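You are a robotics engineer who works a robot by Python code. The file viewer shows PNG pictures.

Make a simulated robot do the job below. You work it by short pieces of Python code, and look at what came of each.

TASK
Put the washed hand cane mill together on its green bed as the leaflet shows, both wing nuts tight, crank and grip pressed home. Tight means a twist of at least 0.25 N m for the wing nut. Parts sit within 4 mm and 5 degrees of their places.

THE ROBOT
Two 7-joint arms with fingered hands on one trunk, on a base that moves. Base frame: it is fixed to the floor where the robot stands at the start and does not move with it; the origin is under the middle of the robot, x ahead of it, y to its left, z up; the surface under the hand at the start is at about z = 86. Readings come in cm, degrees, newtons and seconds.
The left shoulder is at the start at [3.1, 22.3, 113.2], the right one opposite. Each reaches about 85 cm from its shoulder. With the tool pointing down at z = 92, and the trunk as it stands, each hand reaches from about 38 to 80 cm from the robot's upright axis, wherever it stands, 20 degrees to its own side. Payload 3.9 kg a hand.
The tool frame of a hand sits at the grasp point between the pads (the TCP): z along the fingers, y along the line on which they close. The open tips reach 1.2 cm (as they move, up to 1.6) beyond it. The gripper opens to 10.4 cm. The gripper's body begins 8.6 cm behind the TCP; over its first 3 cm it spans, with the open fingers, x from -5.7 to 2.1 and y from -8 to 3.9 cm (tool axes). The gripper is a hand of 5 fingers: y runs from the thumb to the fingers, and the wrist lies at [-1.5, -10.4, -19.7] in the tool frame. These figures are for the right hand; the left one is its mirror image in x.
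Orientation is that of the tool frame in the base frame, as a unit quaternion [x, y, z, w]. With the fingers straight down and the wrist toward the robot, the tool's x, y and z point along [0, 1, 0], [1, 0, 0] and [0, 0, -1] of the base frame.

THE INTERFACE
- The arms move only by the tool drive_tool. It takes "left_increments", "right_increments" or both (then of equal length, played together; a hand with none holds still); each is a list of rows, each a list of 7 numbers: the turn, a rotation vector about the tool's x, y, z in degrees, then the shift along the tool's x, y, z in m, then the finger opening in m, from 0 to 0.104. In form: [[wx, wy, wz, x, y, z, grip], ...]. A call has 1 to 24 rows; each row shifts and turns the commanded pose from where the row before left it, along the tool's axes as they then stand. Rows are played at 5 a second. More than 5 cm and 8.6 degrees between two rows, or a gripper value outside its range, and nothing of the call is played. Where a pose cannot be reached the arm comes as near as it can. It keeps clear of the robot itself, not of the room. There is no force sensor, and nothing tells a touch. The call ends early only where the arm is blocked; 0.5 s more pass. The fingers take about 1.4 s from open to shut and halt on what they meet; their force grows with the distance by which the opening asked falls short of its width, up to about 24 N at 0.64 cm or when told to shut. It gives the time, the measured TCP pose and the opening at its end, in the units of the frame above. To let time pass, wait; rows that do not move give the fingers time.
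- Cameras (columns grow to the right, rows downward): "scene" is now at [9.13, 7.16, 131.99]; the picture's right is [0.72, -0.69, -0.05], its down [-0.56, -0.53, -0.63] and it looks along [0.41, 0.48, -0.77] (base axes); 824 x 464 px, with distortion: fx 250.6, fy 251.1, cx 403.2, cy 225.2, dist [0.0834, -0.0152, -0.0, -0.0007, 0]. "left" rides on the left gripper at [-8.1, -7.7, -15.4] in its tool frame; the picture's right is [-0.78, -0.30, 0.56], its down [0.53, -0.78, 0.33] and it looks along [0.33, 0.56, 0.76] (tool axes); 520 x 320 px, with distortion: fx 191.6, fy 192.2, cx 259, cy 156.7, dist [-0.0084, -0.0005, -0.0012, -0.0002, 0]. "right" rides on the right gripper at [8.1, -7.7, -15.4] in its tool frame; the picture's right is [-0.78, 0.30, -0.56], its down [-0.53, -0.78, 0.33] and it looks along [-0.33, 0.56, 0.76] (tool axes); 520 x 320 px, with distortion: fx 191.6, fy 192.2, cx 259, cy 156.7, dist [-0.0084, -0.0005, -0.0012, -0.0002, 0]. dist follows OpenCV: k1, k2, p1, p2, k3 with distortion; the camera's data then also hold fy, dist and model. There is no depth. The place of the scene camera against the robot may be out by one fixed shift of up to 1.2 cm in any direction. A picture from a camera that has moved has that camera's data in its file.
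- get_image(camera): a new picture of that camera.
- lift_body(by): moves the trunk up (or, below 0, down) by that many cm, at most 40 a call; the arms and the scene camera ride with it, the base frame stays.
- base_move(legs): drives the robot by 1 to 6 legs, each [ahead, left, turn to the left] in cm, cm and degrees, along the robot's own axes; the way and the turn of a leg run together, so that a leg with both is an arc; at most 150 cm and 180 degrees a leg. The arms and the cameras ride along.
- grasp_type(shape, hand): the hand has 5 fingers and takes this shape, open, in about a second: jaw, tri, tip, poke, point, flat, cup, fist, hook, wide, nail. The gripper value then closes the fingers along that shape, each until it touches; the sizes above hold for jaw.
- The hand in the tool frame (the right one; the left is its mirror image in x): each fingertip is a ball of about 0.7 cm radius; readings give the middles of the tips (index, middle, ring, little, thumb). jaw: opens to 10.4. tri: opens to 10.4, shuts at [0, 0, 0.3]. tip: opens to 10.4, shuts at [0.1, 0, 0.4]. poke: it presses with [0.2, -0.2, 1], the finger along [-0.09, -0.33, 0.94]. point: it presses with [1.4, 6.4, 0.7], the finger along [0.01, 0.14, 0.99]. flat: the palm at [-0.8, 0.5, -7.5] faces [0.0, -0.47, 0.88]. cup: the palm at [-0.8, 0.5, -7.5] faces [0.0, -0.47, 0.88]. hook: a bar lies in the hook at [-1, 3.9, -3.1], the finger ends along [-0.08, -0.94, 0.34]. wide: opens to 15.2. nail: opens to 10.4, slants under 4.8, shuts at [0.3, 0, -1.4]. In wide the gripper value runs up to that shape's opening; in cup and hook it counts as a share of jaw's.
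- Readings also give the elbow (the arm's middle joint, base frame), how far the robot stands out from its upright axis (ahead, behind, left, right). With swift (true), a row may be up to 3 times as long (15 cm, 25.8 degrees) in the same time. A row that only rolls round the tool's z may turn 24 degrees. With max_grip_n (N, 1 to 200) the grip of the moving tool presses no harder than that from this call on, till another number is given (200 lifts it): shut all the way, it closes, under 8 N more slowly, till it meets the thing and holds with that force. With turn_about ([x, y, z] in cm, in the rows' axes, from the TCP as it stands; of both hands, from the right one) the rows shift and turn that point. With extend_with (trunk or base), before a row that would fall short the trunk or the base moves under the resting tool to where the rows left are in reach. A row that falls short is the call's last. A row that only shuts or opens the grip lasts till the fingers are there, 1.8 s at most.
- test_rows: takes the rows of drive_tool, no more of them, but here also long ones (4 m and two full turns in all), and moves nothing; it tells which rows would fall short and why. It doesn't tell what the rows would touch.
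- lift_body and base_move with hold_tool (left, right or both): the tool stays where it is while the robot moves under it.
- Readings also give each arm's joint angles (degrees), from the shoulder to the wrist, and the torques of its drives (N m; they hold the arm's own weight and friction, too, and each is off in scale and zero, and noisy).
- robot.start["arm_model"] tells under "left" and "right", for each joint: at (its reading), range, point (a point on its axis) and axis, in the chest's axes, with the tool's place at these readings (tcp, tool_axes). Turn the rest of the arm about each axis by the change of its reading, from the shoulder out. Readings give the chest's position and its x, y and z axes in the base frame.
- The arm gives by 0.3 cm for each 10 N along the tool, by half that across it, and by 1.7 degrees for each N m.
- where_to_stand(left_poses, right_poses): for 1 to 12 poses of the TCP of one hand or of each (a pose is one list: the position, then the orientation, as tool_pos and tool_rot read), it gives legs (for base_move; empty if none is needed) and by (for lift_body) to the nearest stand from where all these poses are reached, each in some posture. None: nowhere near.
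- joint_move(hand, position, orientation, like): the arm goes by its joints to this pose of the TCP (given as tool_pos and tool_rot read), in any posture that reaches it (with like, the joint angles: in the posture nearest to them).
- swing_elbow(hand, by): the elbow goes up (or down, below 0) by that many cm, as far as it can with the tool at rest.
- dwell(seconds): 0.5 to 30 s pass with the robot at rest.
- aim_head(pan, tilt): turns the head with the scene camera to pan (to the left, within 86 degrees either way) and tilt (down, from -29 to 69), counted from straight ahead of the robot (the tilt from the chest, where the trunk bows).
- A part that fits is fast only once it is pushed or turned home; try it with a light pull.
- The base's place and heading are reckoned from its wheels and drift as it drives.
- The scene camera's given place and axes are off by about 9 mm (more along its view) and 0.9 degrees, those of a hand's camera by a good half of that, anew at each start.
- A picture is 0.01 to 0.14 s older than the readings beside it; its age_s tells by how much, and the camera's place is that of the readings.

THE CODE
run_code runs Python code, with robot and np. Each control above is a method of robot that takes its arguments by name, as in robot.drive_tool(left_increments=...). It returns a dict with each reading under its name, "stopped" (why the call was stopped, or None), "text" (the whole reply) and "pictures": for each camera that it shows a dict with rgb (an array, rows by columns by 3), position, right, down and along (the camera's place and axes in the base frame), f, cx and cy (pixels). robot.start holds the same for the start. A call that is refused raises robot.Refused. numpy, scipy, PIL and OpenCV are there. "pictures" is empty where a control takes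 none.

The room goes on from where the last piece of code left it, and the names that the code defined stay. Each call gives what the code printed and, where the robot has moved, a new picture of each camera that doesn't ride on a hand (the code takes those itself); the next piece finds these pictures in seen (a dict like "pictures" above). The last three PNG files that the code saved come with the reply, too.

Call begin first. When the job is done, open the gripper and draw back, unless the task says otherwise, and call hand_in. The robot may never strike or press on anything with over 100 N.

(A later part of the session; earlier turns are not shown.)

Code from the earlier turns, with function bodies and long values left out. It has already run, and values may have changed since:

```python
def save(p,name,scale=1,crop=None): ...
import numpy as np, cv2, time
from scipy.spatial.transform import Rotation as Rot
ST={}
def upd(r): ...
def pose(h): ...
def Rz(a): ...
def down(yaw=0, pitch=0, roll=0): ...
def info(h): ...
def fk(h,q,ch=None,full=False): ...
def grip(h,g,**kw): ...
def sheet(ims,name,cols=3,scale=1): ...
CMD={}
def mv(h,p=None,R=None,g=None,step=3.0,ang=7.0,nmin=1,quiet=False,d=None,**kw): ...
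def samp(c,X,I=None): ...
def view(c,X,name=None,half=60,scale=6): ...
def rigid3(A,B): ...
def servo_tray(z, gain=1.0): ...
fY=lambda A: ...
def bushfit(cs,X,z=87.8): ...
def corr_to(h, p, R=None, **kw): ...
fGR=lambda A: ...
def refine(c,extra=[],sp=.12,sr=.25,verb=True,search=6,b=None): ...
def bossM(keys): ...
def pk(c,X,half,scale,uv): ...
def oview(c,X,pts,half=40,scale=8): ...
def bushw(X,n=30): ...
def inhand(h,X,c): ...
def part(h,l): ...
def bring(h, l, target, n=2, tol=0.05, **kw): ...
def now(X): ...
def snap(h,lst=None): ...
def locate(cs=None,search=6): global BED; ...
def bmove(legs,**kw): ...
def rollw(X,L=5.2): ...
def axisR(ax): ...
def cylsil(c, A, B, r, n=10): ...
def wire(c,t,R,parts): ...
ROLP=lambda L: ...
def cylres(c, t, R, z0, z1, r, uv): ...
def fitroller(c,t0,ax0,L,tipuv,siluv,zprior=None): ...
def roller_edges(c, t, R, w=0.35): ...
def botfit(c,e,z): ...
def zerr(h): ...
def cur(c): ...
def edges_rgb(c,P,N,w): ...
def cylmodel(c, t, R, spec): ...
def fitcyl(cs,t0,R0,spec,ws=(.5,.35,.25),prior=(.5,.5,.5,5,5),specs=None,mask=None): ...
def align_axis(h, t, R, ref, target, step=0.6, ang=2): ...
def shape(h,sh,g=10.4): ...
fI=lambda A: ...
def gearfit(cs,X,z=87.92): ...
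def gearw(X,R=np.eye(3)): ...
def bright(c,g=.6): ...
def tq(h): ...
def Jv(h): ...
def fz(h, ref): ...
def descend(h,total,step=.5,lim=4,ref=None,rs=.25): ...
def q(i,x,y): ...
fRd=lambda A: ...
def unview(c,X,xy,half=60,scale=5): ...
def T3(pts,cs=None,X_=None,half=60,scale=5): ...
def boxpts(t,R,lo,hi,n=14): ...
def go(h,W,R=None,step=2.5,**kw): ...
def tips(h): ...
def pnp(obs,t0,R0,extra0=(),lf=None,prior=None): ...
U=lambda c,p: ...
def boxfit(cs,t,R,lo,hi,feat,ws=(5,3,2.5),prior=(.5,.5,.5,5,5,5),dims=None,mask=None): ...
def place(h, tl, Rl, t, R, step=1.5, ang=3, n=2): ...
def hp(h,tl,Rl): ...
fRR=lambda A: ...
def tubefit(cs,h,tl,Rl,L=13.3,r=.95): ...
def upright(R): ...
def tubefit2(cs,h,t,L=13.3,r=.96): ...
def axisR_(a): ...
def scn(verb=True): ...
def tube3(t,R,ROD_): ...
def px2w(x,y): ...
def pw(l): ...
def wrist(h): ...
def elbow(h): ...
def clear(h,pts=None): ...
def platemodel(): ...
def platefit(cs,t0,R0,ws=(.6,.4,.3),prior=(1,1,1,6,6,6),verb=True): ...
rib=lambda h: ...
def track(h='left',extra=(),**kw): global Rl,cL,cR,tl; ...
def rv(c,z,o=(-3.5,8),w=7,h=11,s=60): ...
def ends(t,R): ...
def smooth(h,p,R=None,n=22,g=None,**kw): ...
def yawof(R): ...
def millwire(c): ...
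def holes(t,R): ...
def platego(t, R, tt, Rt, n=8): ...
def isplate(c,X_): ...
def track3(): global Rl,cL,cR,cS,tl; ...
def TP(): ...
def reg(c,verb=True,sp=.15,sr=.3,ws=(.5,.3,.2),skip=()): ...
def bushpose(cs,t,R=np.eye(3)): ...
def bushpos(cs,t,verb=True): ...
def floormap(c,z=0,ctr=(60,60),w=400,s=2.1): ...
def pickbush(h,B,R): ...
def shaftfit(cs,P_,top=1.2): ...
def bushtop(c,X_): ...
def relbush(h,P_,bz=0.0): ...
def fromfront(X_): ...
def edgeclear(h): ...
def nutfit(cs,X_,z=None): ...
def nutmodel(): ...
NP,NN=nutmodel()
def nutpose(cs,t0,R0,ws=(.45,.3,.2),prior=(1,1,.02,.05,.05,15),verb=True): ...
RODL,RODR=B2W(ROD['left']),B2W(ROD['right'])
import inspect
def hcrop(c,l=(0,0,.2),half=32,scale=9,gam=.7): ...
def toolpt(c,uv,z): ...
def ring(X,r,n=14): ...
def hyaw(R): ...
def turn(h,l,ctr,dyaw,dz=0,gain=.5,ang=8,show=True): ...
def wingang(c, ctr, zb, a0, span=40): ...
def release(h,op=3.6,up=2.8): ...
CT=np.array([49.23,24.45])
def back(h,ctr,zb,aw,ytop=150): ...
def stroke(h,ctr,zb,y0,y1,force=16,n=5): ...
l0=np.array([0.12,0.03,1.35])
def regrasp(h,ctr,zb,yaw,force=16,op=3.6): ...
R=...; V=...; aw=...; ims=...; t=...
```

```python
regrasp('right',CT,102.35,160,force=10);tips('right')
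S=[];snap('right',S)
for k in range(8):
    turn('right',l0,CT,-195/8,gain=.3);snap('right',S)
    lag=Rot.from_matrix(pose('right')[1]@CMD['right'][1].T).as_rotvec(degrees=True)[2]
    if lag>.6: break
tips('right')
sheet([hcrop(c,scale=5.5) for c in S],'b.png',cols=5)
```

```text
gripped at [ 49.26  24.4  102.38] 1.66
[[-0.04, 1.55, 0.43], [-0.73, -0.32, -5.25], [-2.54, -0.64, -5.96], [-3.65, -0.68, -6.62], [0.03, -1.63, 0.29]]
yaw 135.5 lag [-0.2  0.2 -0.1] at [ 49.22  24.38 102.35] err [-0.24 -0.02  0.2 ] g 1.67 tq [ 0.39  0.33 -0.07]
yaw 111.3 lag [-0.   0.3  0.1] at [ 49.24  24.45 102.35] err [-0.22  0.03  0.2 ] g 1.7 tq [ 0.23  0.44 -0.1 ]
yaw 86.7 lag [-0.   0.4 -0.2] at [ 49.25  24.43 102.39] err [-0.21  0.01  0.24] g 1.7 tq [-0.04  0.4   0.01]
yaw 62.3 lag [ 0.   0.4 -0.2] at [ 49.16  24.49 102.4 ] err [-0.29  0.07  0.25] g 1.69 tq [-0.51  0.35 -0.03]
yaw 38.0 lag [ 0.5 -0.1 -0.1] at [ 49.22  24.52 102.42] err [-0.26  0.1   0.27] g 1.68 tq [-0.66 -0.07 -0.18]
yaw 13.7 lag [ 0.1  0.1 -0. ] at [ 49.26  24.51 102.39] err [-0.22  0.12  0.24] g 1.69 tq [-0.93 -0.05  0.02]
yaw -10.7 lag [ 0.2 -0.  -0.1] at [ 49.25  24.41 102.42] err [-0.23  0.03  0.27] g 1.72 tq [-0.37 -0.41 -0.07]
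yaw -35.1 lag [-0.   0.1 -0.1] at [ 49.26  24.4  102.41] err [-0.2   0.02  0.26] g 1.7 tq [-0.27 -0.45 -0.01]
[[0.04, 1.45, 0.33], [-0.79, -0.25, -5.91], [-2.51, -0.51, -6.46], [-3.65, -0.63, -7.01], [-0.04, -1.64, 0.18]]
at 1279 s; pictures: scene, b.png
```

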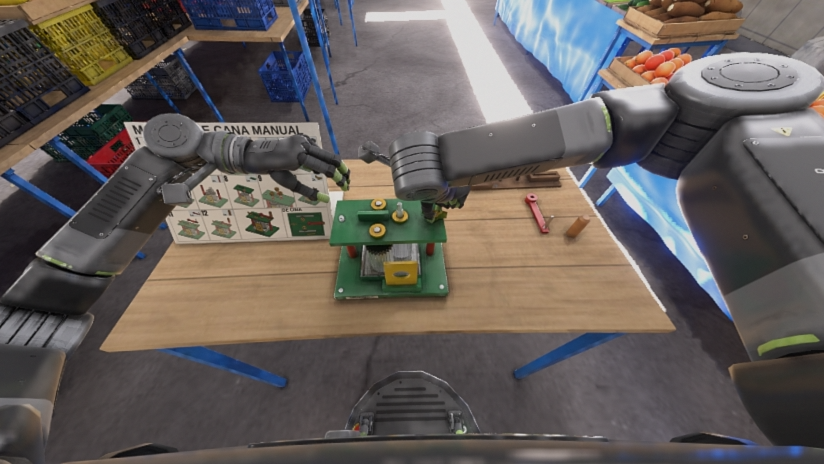

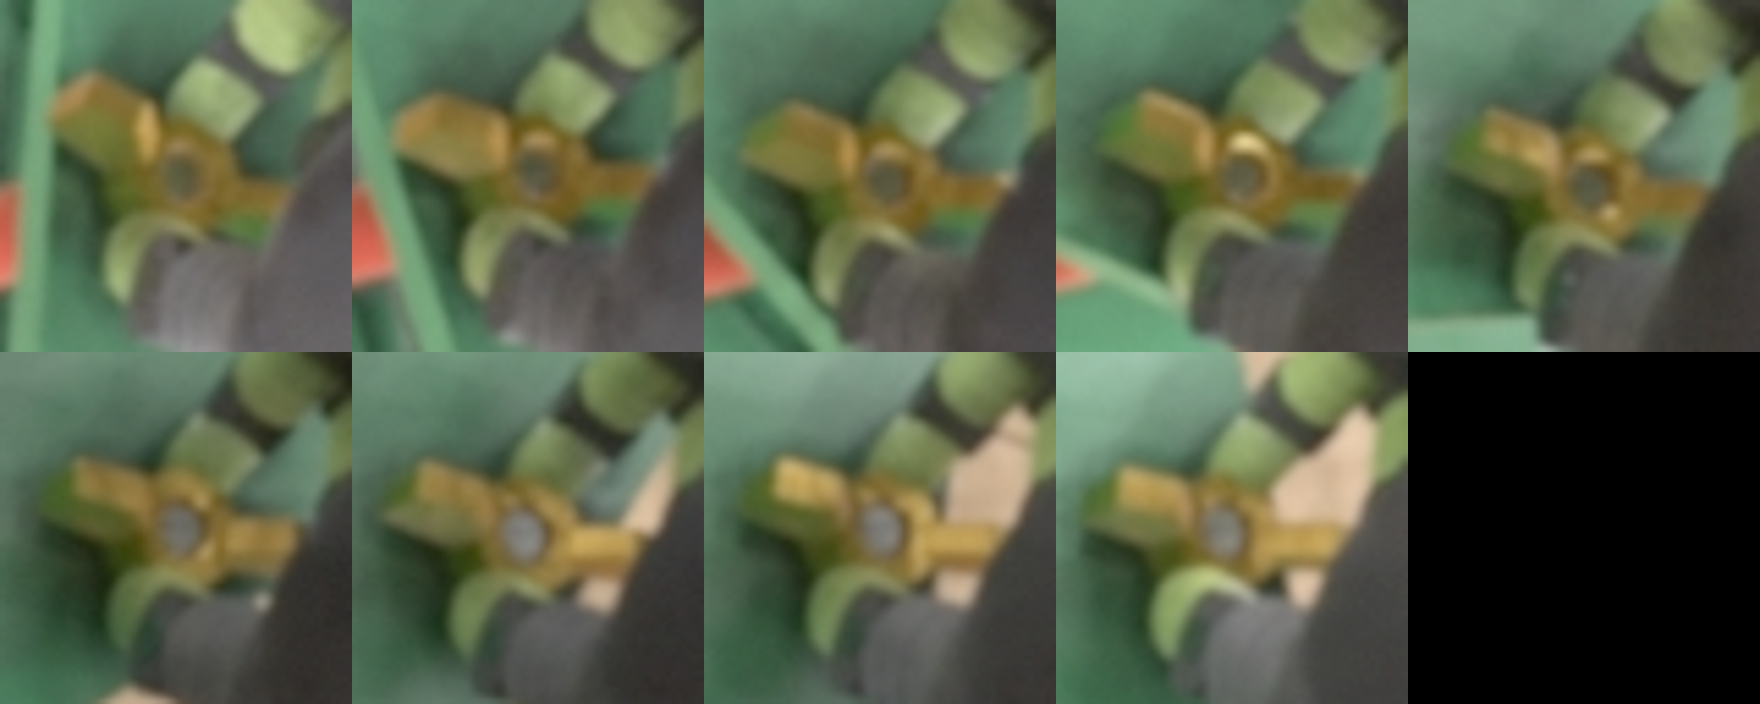

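```python
def slip(c,ctr,zb):
    A=c['rgb'].astype('f');br=(A[...,0]-A[...,1])/(A[...,0]+A[...,1]+10)
    sg=1 if c['h']=='right' else -1
    xa=sg*c['tR'][:,0];a0=np.degrees(np.arctan2(xa[1],xa[0]));b=[]
    for a in np.arange(-30,61,1.):
        d=Rz(a0+a)[:,0];n=Rz(a0+a)[:,1]
        P=np.array([np.r_[ctr[:2],zb+2.5]+r*d+o*n for r in (1.9,2.2,2.5) for o in (-.15,0,.15)])
        b.append((np.clip(samp(c,P[:,None,:],br.copy())[:,0],-.1,.15).mean(),a))
    b=np.array(b);th=b[:,0].max()*.6+b[:,0].min()*.4
    e=b[b[:,0]>th,1]
    return (e.min(),e.max())
print([slip(c,CT,102.25) for c in S])
t,aw,V,R=back('right',CT,102.25,70)
regrasp('right',CT,102.3,min(aw+90,160),force=10)
S=[];snap('right',S);y0=hyaw(CMD['right'][1])
for k in range(8):
    turn('right',l0,CT,(-35-y0)/8,gain=.3);c=snap('right',S);s=slip(c,CT,102.2);print(s)
    lag=Rot.from_matrix(pose('right')[1]@CMD['right'][1].T).as_rotvec(degrees=True)[2]
    if lag>.6 or s[0]>22: break
sheet([hcrop(c,scale=5.5) for c in S],'b.png',cols=5)
```

```text
[(np.float64(-6.0), np.float64(11.0)), (np.float64(2.0), np.float64(31.0)), (np.float64(7.0), np.float64(33.0)), (np.float64(1.0), np.float64(17.0)), (np.float64(8.0), np.float64(26.0)), (np.float64(7.0), np.float64(22.0)), (np.float64(8.0), np.float64(27.0)), (np.float64(6.0), np.float64(23.0)), (np.float64(12.0), np.float64(29.0))]
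nut [ 49.13  24.39 102.36] wings 71.6 axis [-0.  0.  1.] [56, 46, 53, 56] 0.37
gripped at [ 49.22  24.61 102.43] 2.01
yaw 135.7 lag [-0.   0.1  0.1] at [ 49.28  24.62 102.34] err [-0.18  0.18  0.3 ] g 1.92 tq [ 0.6   0.06 -0.04]
(np.float64(4.0), np.float64(30.0))
yaw 111.5 lag [0.1 0.2 0.2] at [ 49.15  24.4  102.39] err [-0.28  0.01  0.35] g 1.74 tq [ 0.51  0.12 -0.03]
(np.float64(17.0), np.float64(35.0))
yaw 86.7 lag [-0.1  0.1 -0.2] at [ 49.37  24.52 102.34] err [-0.09  0.12  0.3 ] g 1.81 tq [0.83 0.13 0.11]
(np.float64(30.0), np.float64(46.0))
at 1294 s; pictures: scene, b.png
```

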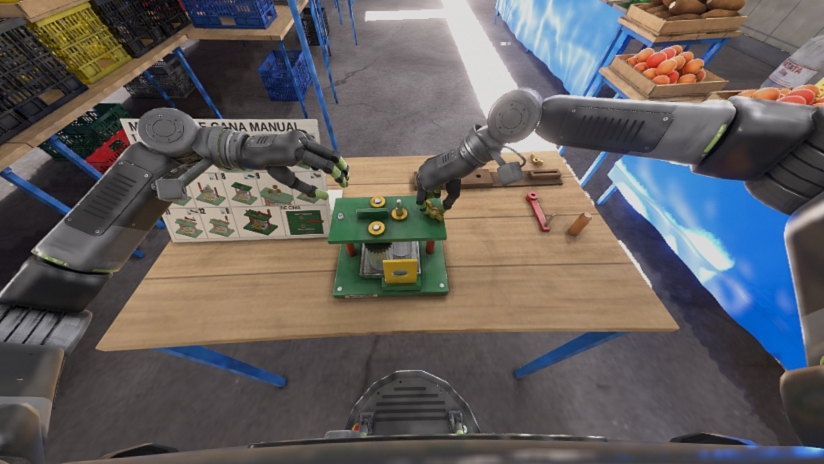

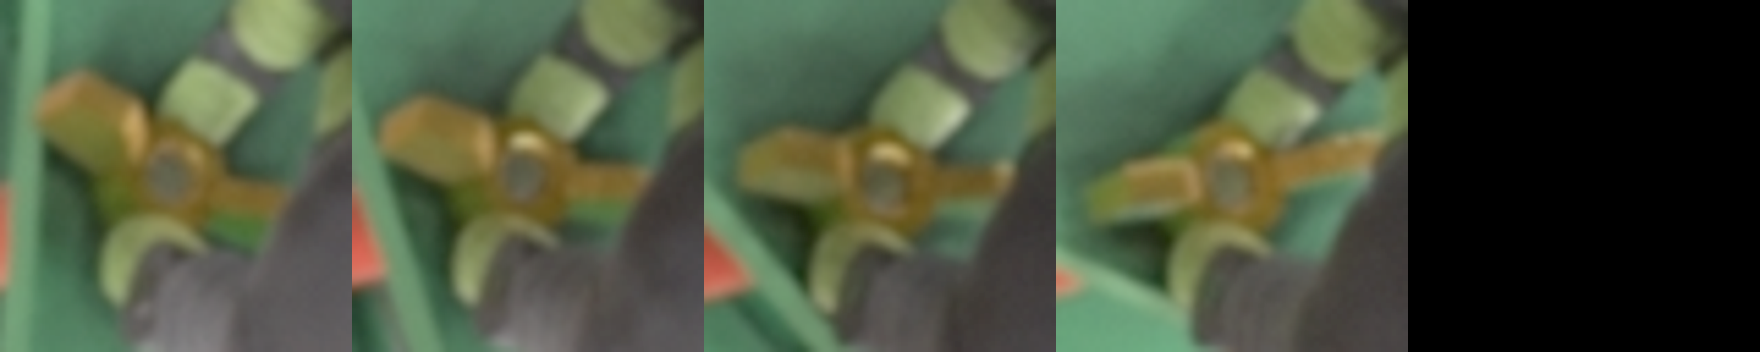

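```python
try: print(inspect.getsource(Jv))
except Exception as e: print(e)
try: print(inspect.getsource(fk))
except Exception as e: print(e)
T=[]
for k in range(6):
    upd(robot.dwell(seconds=.5));T.append(tq('right'))
print(np.array(T));print(np.std(T,axis=0))
print(robot.start['arm_model']['right'])
```

```text
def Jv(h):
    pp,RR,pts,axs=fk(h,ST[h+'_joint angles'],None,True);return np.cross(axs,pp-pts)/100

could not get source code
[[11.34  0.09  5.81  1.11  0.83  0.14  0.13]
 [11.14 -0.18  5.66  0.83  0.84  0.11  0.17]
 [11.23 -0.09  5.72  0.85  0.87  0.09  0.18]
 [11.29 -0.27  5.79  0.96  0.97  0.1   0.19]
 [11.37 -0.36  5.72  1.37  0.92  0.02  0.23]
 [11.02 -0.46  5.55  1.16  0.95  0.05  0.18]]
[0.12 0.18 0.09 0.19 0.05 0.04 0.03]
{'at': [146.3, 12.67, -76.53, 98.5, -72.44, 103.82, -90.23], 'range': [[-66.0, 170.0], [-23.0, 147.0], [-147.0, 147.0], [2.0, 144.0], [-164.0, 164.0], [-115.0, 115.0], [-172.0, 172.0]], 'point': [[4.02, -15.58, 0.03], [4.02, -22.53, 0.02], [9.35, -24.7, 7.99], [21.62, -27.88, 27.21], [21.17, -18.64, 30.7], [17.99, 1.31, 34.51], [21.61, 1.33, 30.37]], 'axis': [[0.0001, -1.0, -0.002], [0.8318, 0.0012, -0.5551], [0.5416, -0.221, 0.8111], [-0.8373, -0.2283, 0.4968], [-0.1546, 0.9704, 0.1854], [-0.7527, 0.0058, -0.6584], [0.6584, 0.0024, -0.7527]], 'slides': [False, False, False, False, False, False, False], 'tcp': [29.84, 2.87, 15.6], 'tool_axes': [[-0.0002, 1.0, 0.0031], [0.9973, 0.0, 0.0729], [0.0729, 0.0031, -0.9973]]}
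at 1297 s; pictures: scene
```

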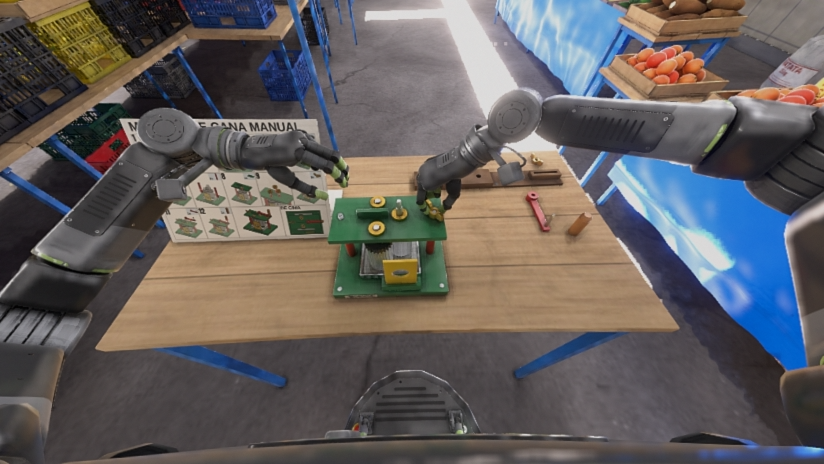

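```python
def avq(h,n=3):
    T=[tq(h)]
    for k in range(n-1): upd(robot.dwell(seconds=.5));T.append(tq(h))
    return np.mean(T,0)
def wrench(h,dT,X):
    pp,RR,pts,axs=fk(h,ST[h+'_joint angles'],None,True)
    X=np.array(X)+(pp-pose(h)[0])
    J=np.c_[np.cross(axs,X-pts)/100,axs];w=1/np.array([.15,.15,.12,.15,.05,.04,.03])
    return np.linalg.lstsq(J*w[:,None],dT*w,rcond=None)[0]   # what the hand exerts
grip('right',0,max_grip_n=200)
S=[];snap('right',S)
for k in range(7):
    turn('right',l0,CT,-6,gain=.3);c=snap('right',S);s=slip(c,CT,102.2);q=avq('right',2)
    print('   slip',s[0],s[1],'wing',round(hyaw(c['tR'])-90+np.mean(s),1),'q7',q[6].round(2))
    if q[6]>.42: break
tips('right')
sheet([hcrop(c,scale=5.5) for c in S],'b.png',cols=5)
```

```text
yaw 80.8 lag [-0.  -0.1 -0.1] at [ 49.38  24.47 102.2 ] err [-0.05  0.07  0.16] g 1.59 tq [1.1  0.12 0.33]
   slip 26.0 43.0 wing 25.3 q7 0.34
yaw 75.2 lag [ 0.1 -0.1  0.3] at [ 49.45  24.31 102.38] err [ 0.07 -0.08  0.34] g 1.58 tq [1.04 0.25 0.38]
   slip 30.0 47.0 wing 23.7 q7 0.35
yaw 69.0 lag [0.1 0.1 0.1] at [ 49.33  24.35 102.33] err [ 0.02 -0.08  0.29] g 1.54 tq [1.25 0.19 0.41]
   slip 29.0 44.0 wing 15.5 q7 0.4
yaw 62.8 lag [ 0.2 -0.3 -0.1] at [ 49.37  24.33 102.32] err [ 0.08 -0.14  0.28] g 1.54 tq [1.25 0.5  0.52]
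   slip 32.0 48.0 wing 12.8 q7 0.45
[[0.01, 1.43, 0.32], [-0.77, -0.23, -5.93], [-2.5, -0.46, -6.59], [-3.72, -0.59, -6.93], [-0.12, -1.47, 0.21]]
at 1302 s; pictures: scene, b.png
```

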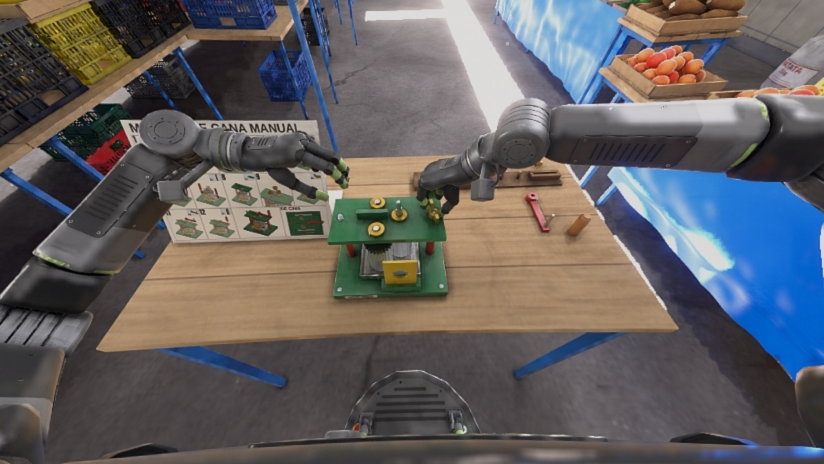

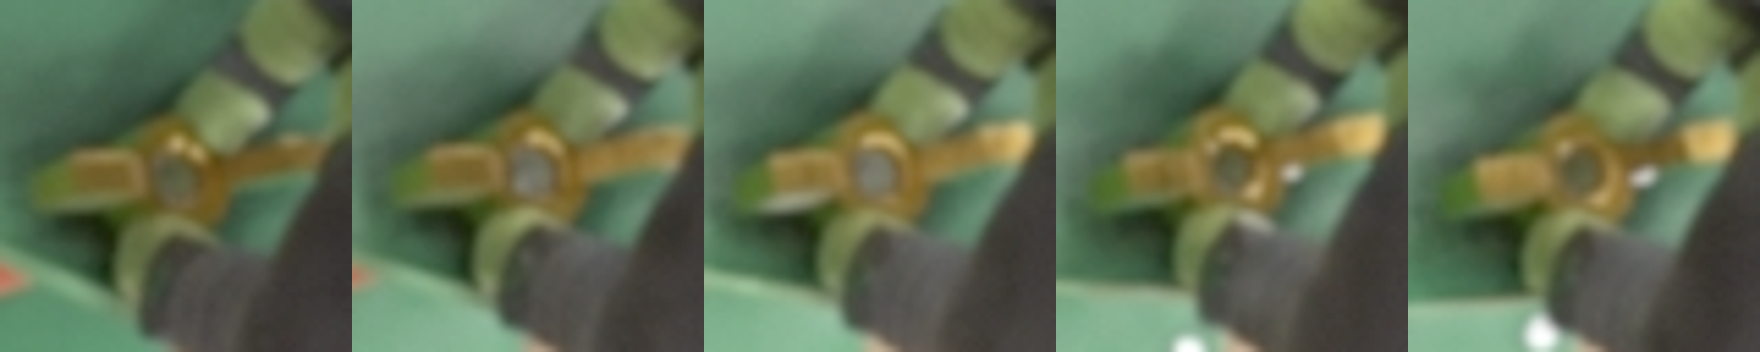

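```python
qa=avq('right',4)
grip('right',4.6)
upd(robot.dwell(seconds=.5));qb=avq('right',4)
print(qa.round(2),qb.round(2))
print('wrench',wrench('right',qa-qb,np.r_[CT,103.2]).round(2))
c=snap('right');print(slip(c,CT,102.2),info('right'))
mv('right',d=[0,0,.5],quiet=True);upd(robot.dwell(seconds=.5));qc=avq('right',3);print(qc.round(2),wrench('right',qa-qc,np.r_[CT,103.2]).round(2))
sheet([hcrop(c,scale=8)],'b.png',cols=1)
```

```text
[ 9.94 -1.98  5.74  2.65  1.25  0.6   0.42] [11.04 -0.14  5.97 -0.23 -0.09  0.5  -0.01]
wrench [-6.63  2.41  0.98 -0.06  0.03 -0.21]
(np.float64(32.0), np.float64(50.0)) right p=[ 49.22  24.5  103.73] yaw,pitch,roll=[62.8  0.2  0. ] g=4.64 q=[94.9, 42.5, -101.3, 112.0, 84.6, -44.3, 9.2] elbow=[ 33. -13. 128.]
[10.93 -0.12  5.92 -0.5  -0.07  0.48 -0.01] [-7.76  2.35  0.97 -0.05 -0.26 -0.35]
at 1310 s; pictures: scene, b.png
```

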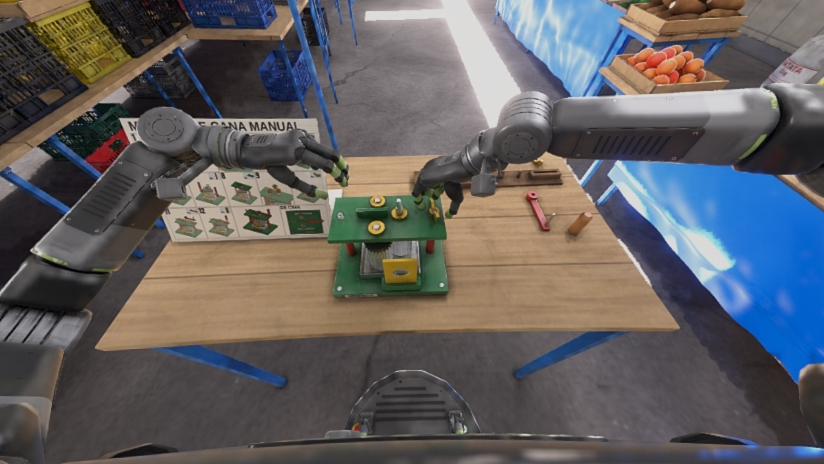

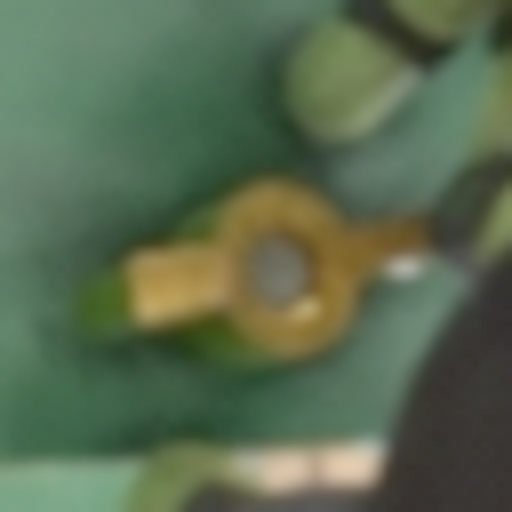

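```python
def tighten(h,ctr,deg,zb=102.3,n=3,show=True):
    mv(h,d=np.r_[ctr[:2],zb]-part(h,l0),quiet=True)
    grip(h,2.7);grip(h,0,max_grip_n=200)
    for k in range(n):
        turn(h,l0,ctr,-deg/n,gain=0,show=show);c=snap(h,S);s=slip(c,ctr,102.2)
        if show: print('   wing',round(hyaw(c['tR'])-90+np.mean(s),1),'slip',np.mean(s))
        if abs(tq(h)[6])>1.0: break
    qa=avq(h,4);grip(h,4.4);upd(robot.dwell(seconds=.5));qb=avq(h,4)
    c=snap(h,S);s=slip(c,ctr,102.2)
    W_=wrench(h,qa-qb,np.r_[ctr[:2],103.2]);print('wrench',W_.round(2),'dq7',(qa-qb)[6].round(2),'wing',round(hyaw(c['tR'])-90+np.mean(s),1));return W_
S=[]
W_=tighten('right',CT+[.08,-.03],18)
sheet([hcrop(c,scale=5.5) for c in S],'b.png',cols=5)
```

```text
yaw 57.1 lag [0.1 0.2 0.2] at [ 49.43  24.37 102.39] err [-0.15 -0.12  0.26] g 1.06 tq [0.38 0.58 0.17]
   wing 10.6 slip 43.5
yaw 51.3 lag [0.1 0.2 0.4] at [ 49.42  24.39 102.4 ] err [-0.15 -0.1   0.27] g 1.0 tq [0.08 0.6  0.24]
   wing 9.8 slip 48.5
yaw 45.0 lag [0.2 0.  0.1] at [ 49.61  24.4  102.26] err [ 0.03 -0.09  0.13] g 1.02 tq [0.31 0.86 0.44]
   wing 8.0 slip 53.0
wrench [-5.56  3.15  2.88 -0.18 -0.1  -0.38] dq7 0.44 wing 6.4
at 1320 s; pictures: scene, b.png
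```

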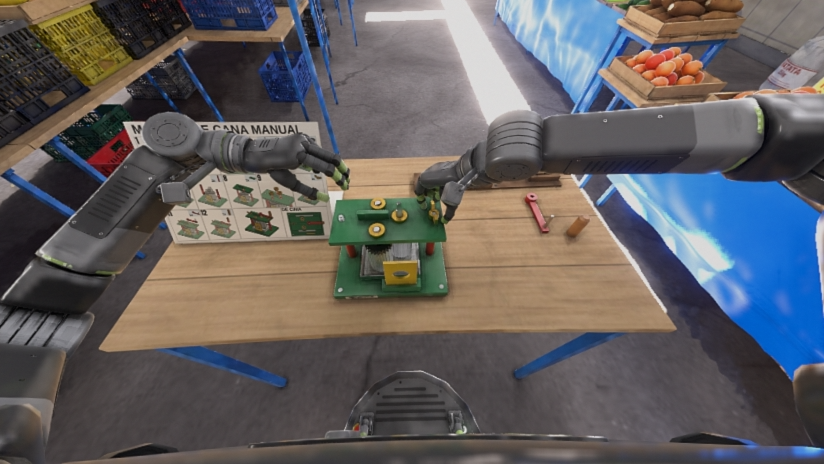

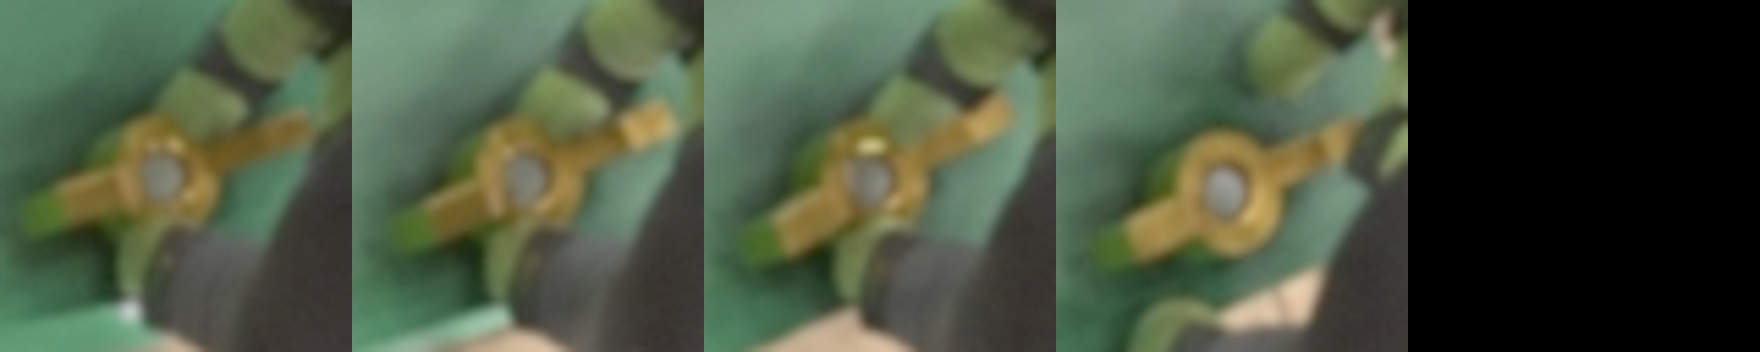

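```python
S=[]
W_=tighten('right',CT+[.08,-.03],12,n=3)
sheet([hcrop(c,scale=5.5) for c in S],'b.png',cols=5)
```

```text
yaw 41.1 lag [0.1 0.2 0.2] at [ 49.24  24.44 102.31] err [-0.16  0.09  0.33] g 1.5 tq [-0.38  0.04  0.02]
   wing 2.6 slip 51.5
yaw 37.2 lag [0.1 0.2 0.3] at [ 49.29  24.42 102.18] err [-0.11  0.07  0.2 ] g 1.51 tq [0.15 0.18 0.07]
   wing -0.8 slip 52.0
yaw 33.3 lag [0.1 0.2 0.4] at [ 49.26  24.46 102.18] err [-0.14  0.11  0.2 ] g 1.5 tq [-0.1   0.02  0.03]
   wing -2.2 slip 54.5
wrench [-1.65 -0.93  0.76  0.03  0.12 -0.06] dq7 0.09 wing -0.4
at 1331 s; pictures: scene, b.png
```

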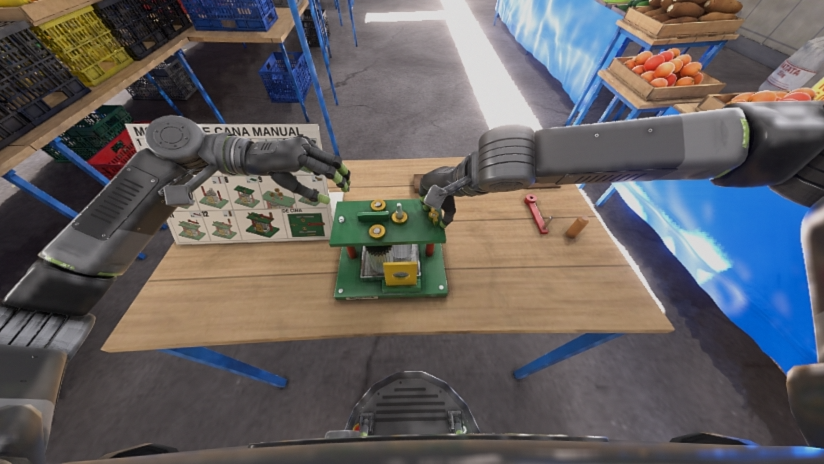

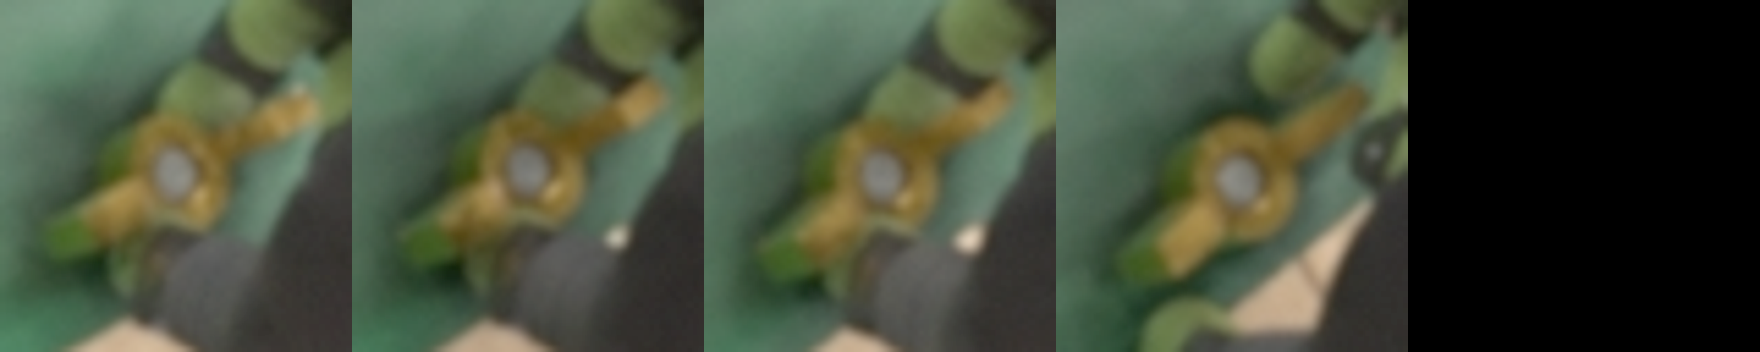

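```python
t,aw,V,R=back('right',CT,102.2,5,ytop=110)
sheet([oview(c,t+[0,0,1],[NP@R.T+t],half=32,scale=7) for c in V],'a.png',cols=4)
cL=snap('left');save((255*(view(cL,RODR+[0,0,0],half=30,scale=12)/255.)**.6).astype('uint8'),'b.png')
```

```text
nut [ 49.32  24.45 101.88] wings 4.5 axis [-0.  0.  1.] [56, 55, 56, 29] 0.52
at 1336 s; pictures: scene, a.png, b.png
```

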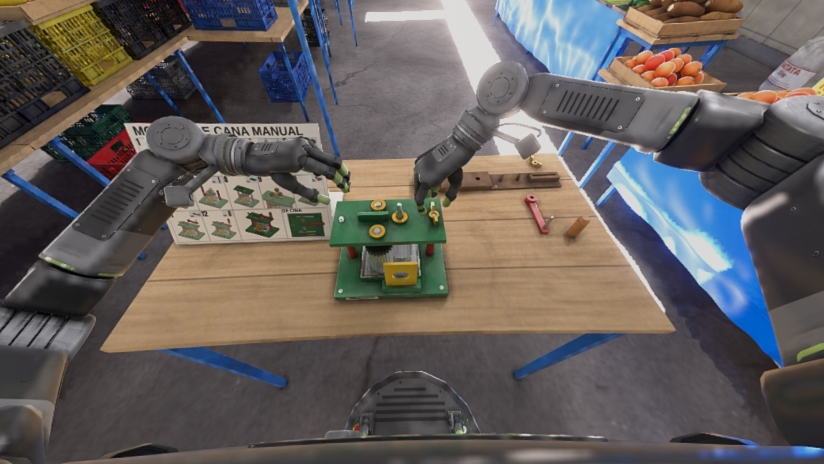

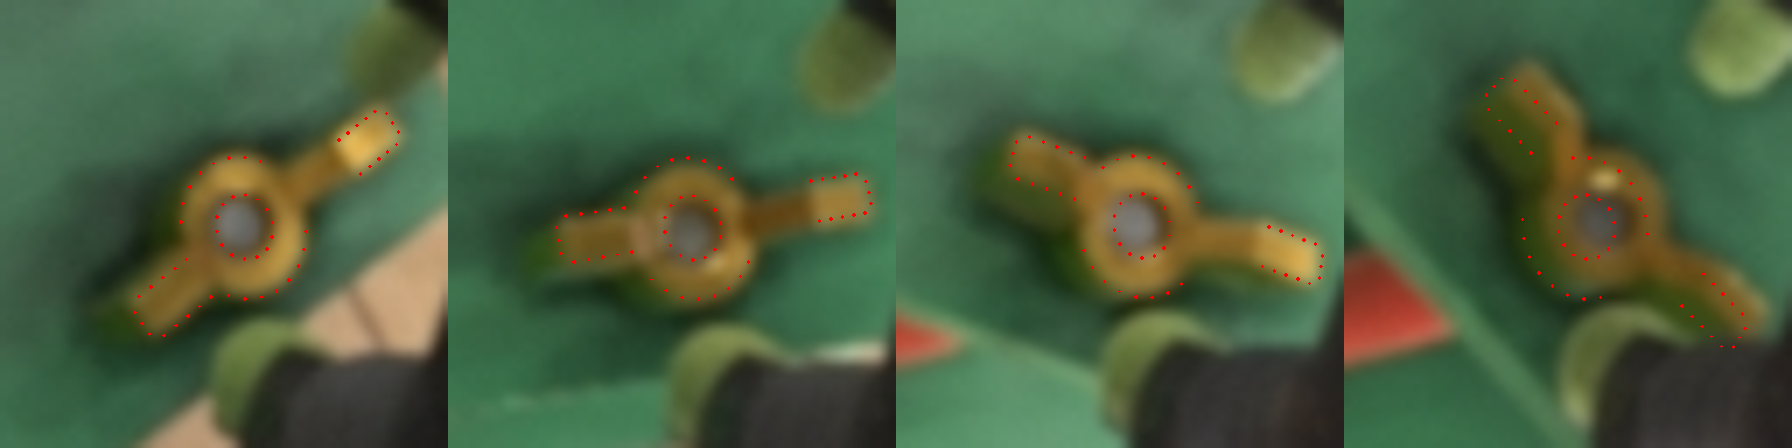

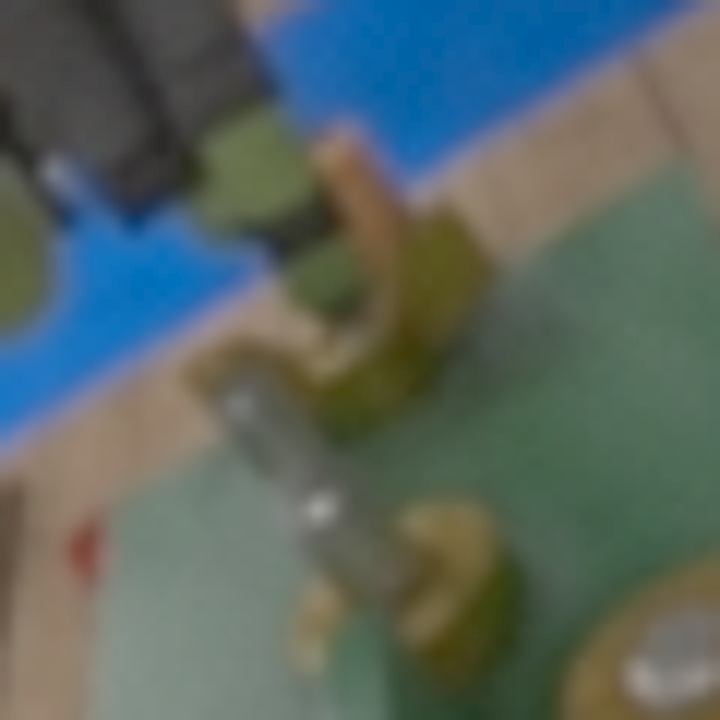

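```python
def wingpush(h,ctr,aw,side,lim=.5,r=2.1,z=104.15,maxd=1.3,yaw=None):
    # side: direction (deg) of the wing that is pinched
    d=Rz(side)[:,0];tg=-Rz(side)[:,1]
    P=np.r_[ctr[:2],z]+r*d
    mv(h,P+[0,0,2.6],down(yaw,0,0),g=2.6,step=1.5,quiet=True)
    bring(h,np.zeros(3),P+[0,0,1.5]);mv(h,d=P-pose(h)[0],step=.6,quiet=True)
    upd(robot.dwell(seconds=.5));q0=avq(h,3);S.append(snap(h))
    grip(h,1.3);grip(h,0,max_grip_n=200);S.append(snap(h));p0=pose(h)[0];done=0
    print('g',ST[h+'_grip_width'],'at',p0.round(2),wrench(h,avq(h,2)-q0,np.r_[ctr[:2],z-.3]).round(2))
    while done<maxd:
        mv(h,d=.13*tg,quiet=True);done+=.13
        W_=wrench(h,avq(h,2)-q0,np.r_[ctr[:2],z-.3]);Ft=W_[:3]@tg
        print(f'{done:.2f} moved {(pose(h)[0]-p0)@tg:.2f} Ft {Ft:.1f} F*r {Ft*r/100:.2f}',W_.round(2),ST[h+'_grip_width'])
        if Ft*r/100>lim or Ft>26: break
    S.append(snap(h))
    mv(h,d=-min(done,.45)*tg,quiet=True);grip(h,2.8);S.append(snap(h));mv(h,d=[0,0,2.8],step=1.4,quiet=True)
S=[]
wingpush('right',CT,4.5,184.5,yaw=92)
sheet([hcrop(c,scale=6.5) for c in S],'b.png',cols=4)
```

```text
at [ 47.27  24.22 105.63] off [ 0.13 -0.07 -0.02]
g 0.08 at [ 47.02  24.29 104.02] [ 3.02  0.72  1.92 -0.18  0.45  0.28]
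0.13 moved 0.04 Ft 3.2 F*r 0.07 [ 2.28  3.38  2.41 -0.37  0.36  0.14] 0.07
0.26 moved 0.20 Ft 4.1 F*r 0.09 [ 2.87  4.37  2.61 -0.49  0.54  0.23] 0.03
0.39 moved 0.23 Ft 5.5 F*r 0.12 [ 1.26  5.62  2.25 -0.29  0.33  0.08] 0.04
0.52 moved 0.25 Ft 6.8 F*r 0.14 [-0.09  6.79  2.13 -0.31  0.25 -0.03] 0.04
0.65 moved 0.21 Ft 8.3 F*r 0.17 [ 0.02  8.3   2.1  -0.45  0.35 -0.02] 0.05
0.78 moved 0.38 Ft 9.1 F*r 0.19 [ 0.55  9.2   1.58 -0.46  0.41  0.01] 0.01
0.91 moved 0.45 Ft 9.6 F*r 0.20 [ 0.17  9.6   1.82 -0.4   0.36 -0.  ] 0.01
1.04 moved 0.63 Ft 10.1 F*r 0.21 [ 0.42 10.14  1.97 -0.46  0.44  0.02] 0.01
1.17 moved 0.68 Ft 10.7 F*r 0.22 [ 0.14 10.74  1.54 -0.46  0.38 -0.01] 0.01
1.30 moved 0.73 Ft 10.1 F*r 0.21 [-2.42  9.91  1.94 -0.16  0.11 -0.14] 0.01
1.43 moved 0.70 Ft 12.6 F*r 0.26 [-2.01 12.45  2.13 -0.5   0.33 -0.1 ] 0.01
at 1359 s; pictures: scene, b.png
```

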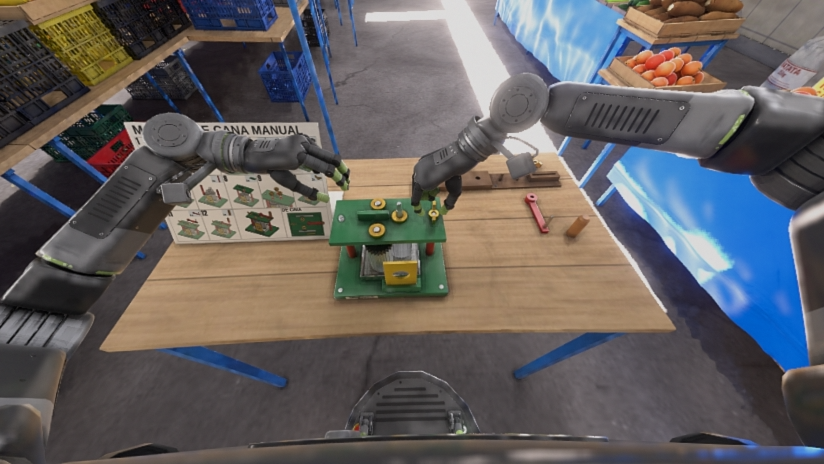

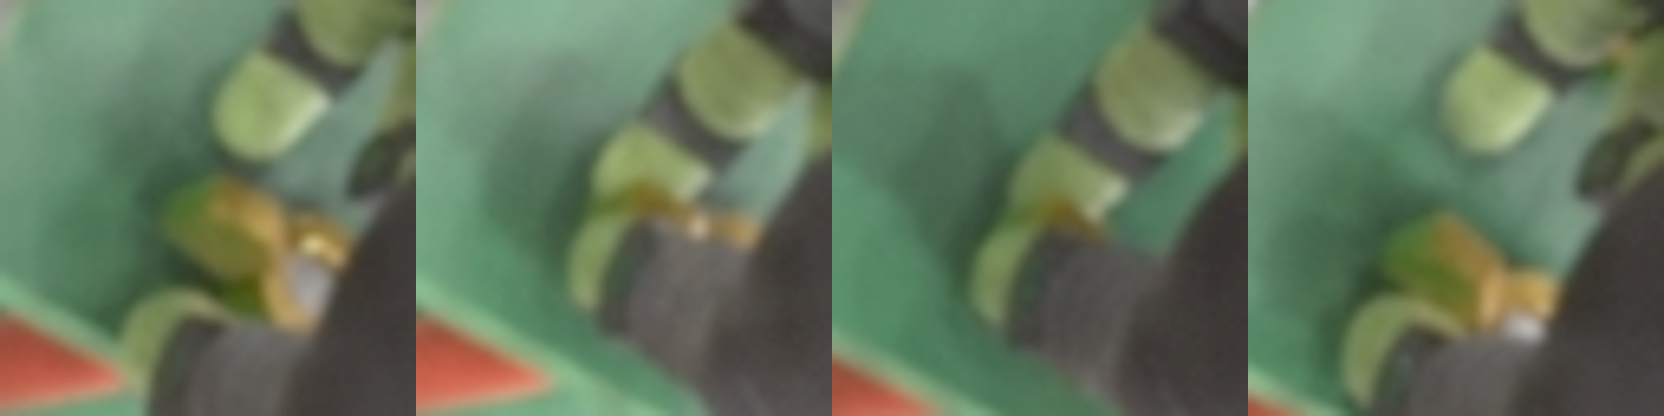

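```python
def looknut(h,ctr,aw,yaws,zb=102.1,z=106.6):
    V=[]
    for y in yaws:
        mv(h,np.r_[ctr[:2],z],down(y,0,0),step=1.5,ang=8,quiet=True);snap(h,V)
    t,R=nutpose(V,np.r_[ctr[:2],zb],Rz(aw-90),prior=(.3,.3,.2,.05,.05,25),verb=False)
    t,R=nutpose(V,t,R,prior=(.3,.3,.2,.05,.05,25))
    sheet([oview(c,t+[0,0,1],[NP@R.T+t],half=32,scale=7) for c in V],'a.png',cols=4)
    return t,(yawof(R)+90)
t,aw=looknut('right',CT,-4,[90,60,75])
```

```text
nut [ 49.14  24.38 102.42] wings -5.2 axis [ 0. -0.  1.] [53, 51, 56] 0.42
at 1362 s; pictures: scene, a.png
```

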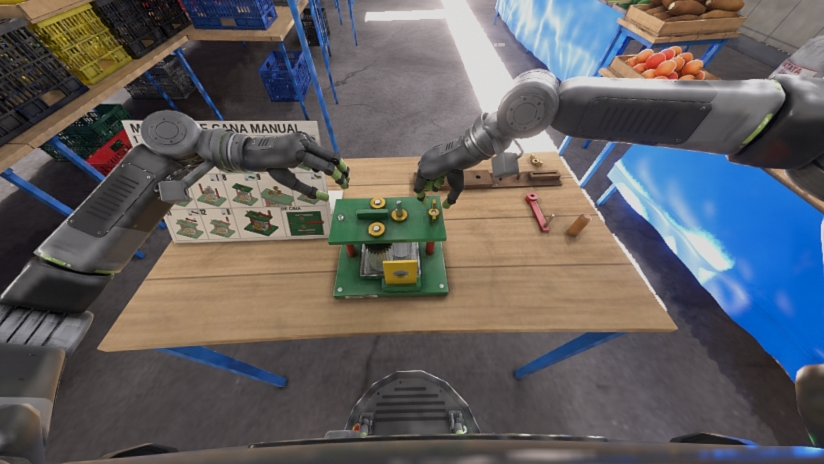

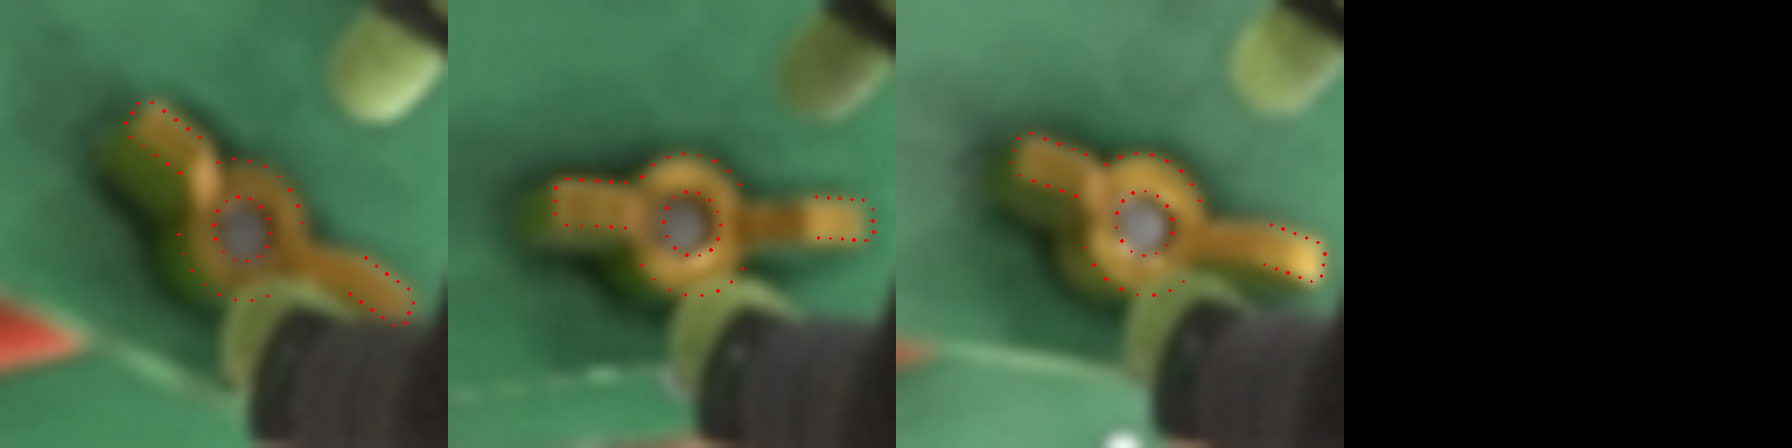

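```python
def wingpush(h,ctr,side,lim=.45,r=2.15,z=104.15,maxd=2.2,yaw=None,lead=8,st=.2):
    d=Rz(side)[:,0];tg=-Rz(side-lead)[:,1]
    P=np.r_[ctr[:2],z]+r*d
    mv(h,P+[0,0,2.6],down(yaw,0,0),g=2.6,step=1.5,quiet=True)
    bring(h,np.zeros(3),P+[0,0,1.5]);mv(h,d=P-pose(h)[0],step=.6,quiet=True)
    upd(robot.dwell(seconds=.5));q0=avq(h,3);S.append(snap(h))
    grip(h,1.3);grip(h,0,max_grip_n=200);S.append(snap(h));p0=pose(h)[0];done=0
    print('g',ST[h+'_grip_width'],'at',p0.round(2),wrench(h,avq(h,2)-q0,np.r_[ctr[:2],z-.3]).round(2))
    while done<maxd:
        mv(h,d=st*tg,quiet=True);done+=st
        W_=wrench(h,avq(h,2)-q0,np.r_[ctr[:2],z-.3]);Ft=W_[:3]@tg;T_=np.array(ST[h+'_fingertips'])[[0,4]]
        print(f'{done:.2f} moved {(pose(h)[0]-p0)@tg:.2f} Ft {Ft:.1f} F*r {Ft*r/100:.2f}',W_.round(2),T_[:,1],Rot.from_matrix(pose(h)[1]@CMD[h][1].T).as_rotvec(degrees=True).round(1))
        if Ft*r/100>lim or Ft>26: break
    S.append(snap(h))
    e=(CMD[h][0]-pose(h)[0])@tg
    mv(h,d=-max(e,0)*tg,quiet=True);grip(h,2.8);S.append(snap(h));mv(h,d=[0,0,2.8],step=1.4,quiet=True)
S=[]
wingpush('right',CT,174.8,yaw=80)
sheet([hcrop(c,scale=6.5) for c in S],'b.png',cols=4)
t,aw=looknut('right',CT,-18,[80,50,65])
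```

```text
at [ 47.04  24.55 105.62] off [-0.05 -0.09 -0.03]
g 0.14 at [ 47.16  24.58 103.85] [-0.96  3.1   1.81 -0.29 -0.12 -0.21]
0.20 moved 0.16 Ft 5.7 F*r 0.12 [ 0.85  5.61  1.85 -0.45  0.25 -0.1 ] [ 0.74 -0.84] [-0.2  0.2  0. ]
0.40 moved 0.19 Ft 9.8 F*r 0.21 [ 4.    9.12  0.71 -0.68  0.61  0.11] [ 0.53 -0.84] [-0.3  0.2  0. ]
0.60 moved 0.19 Ft 10.3 F*r 0.22 [ 2.18 10.03  1.29 -0.7   0.38 -0.16] [ 0.63 -0.86] [-0.2  0.2 -0.1]
0.80 moved 0.46 Ft 10.6 F*r 0.23 [ 2.13 10.38  1.15 -0.65  0.13 -0.29] [ 0.63 -0.86] [-0.2  0.2 -0.1]
1.00 moved 0.58 Ft 12.5 F*r 0.27 [ 2.73 12.21  0.57 -0.74  0.18 -0.3 ] [ 0.53 -0.87] [-0.4  0.1 -0.2]
1.20 moved 0.62 Ft 13.5 F*r 0.29 [ 2.58 13.24  0.35 -0.78  0.19 -0.34] [ 0.53 -0.93] [-0.4  0.1 -0.2]
1.40 moved 0.84 Ft 14.9 F*r 0.32 [ 2.48 14.73 -0.47 -0.91  0.2  -0.34] [ 0.53 -1.  ] [-0.6  0.2 -0.2]
1.60 moved 0.89 Ft 16.0 F*r 0.34 [ 3.58 15.64 -1.04 -0.82  0.31 -0.23] [ 0.53 -0.98] [-0.6  0.2 -0.2]
1.80 moved 1.19 Ft 16.2 F*r 0.35 [ 2.7  15.96 -0.92 -0.67  0.35 -0.14] [ 0.38 -1.11] [-0.6  0.2 -0.2]
2.00 moved 1.28 Ft 17.8 F*r 0.38 [ 2.46 17.73 -0.56 -0.85  0.42 -0.23] [ 0.3  -1.23] [-0.6  0.  -0.2]
2.20 moved 1.51 Ft 18.5 F*r 0.40 [ 0.94 18.8  -0.87 -0.9   0.22 -0.39] [ 0.16 -1.23] [-0.7  0.1 -0.3]
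2.40 moved 1.72 Ft 19.8 F*r 0.43 [ 2.65 19.77 -0.9  -0.91  0.55 -0.14] [ 0.16 -1.28] [-0.7  0.2 -0.3]
nut [ 49.36  24.48 102.02] wings -7.1 axis [0. 0. 1.] [30, 31, 32] 0.54
at 1389 s; pictures: scene, b.png, a.png
```

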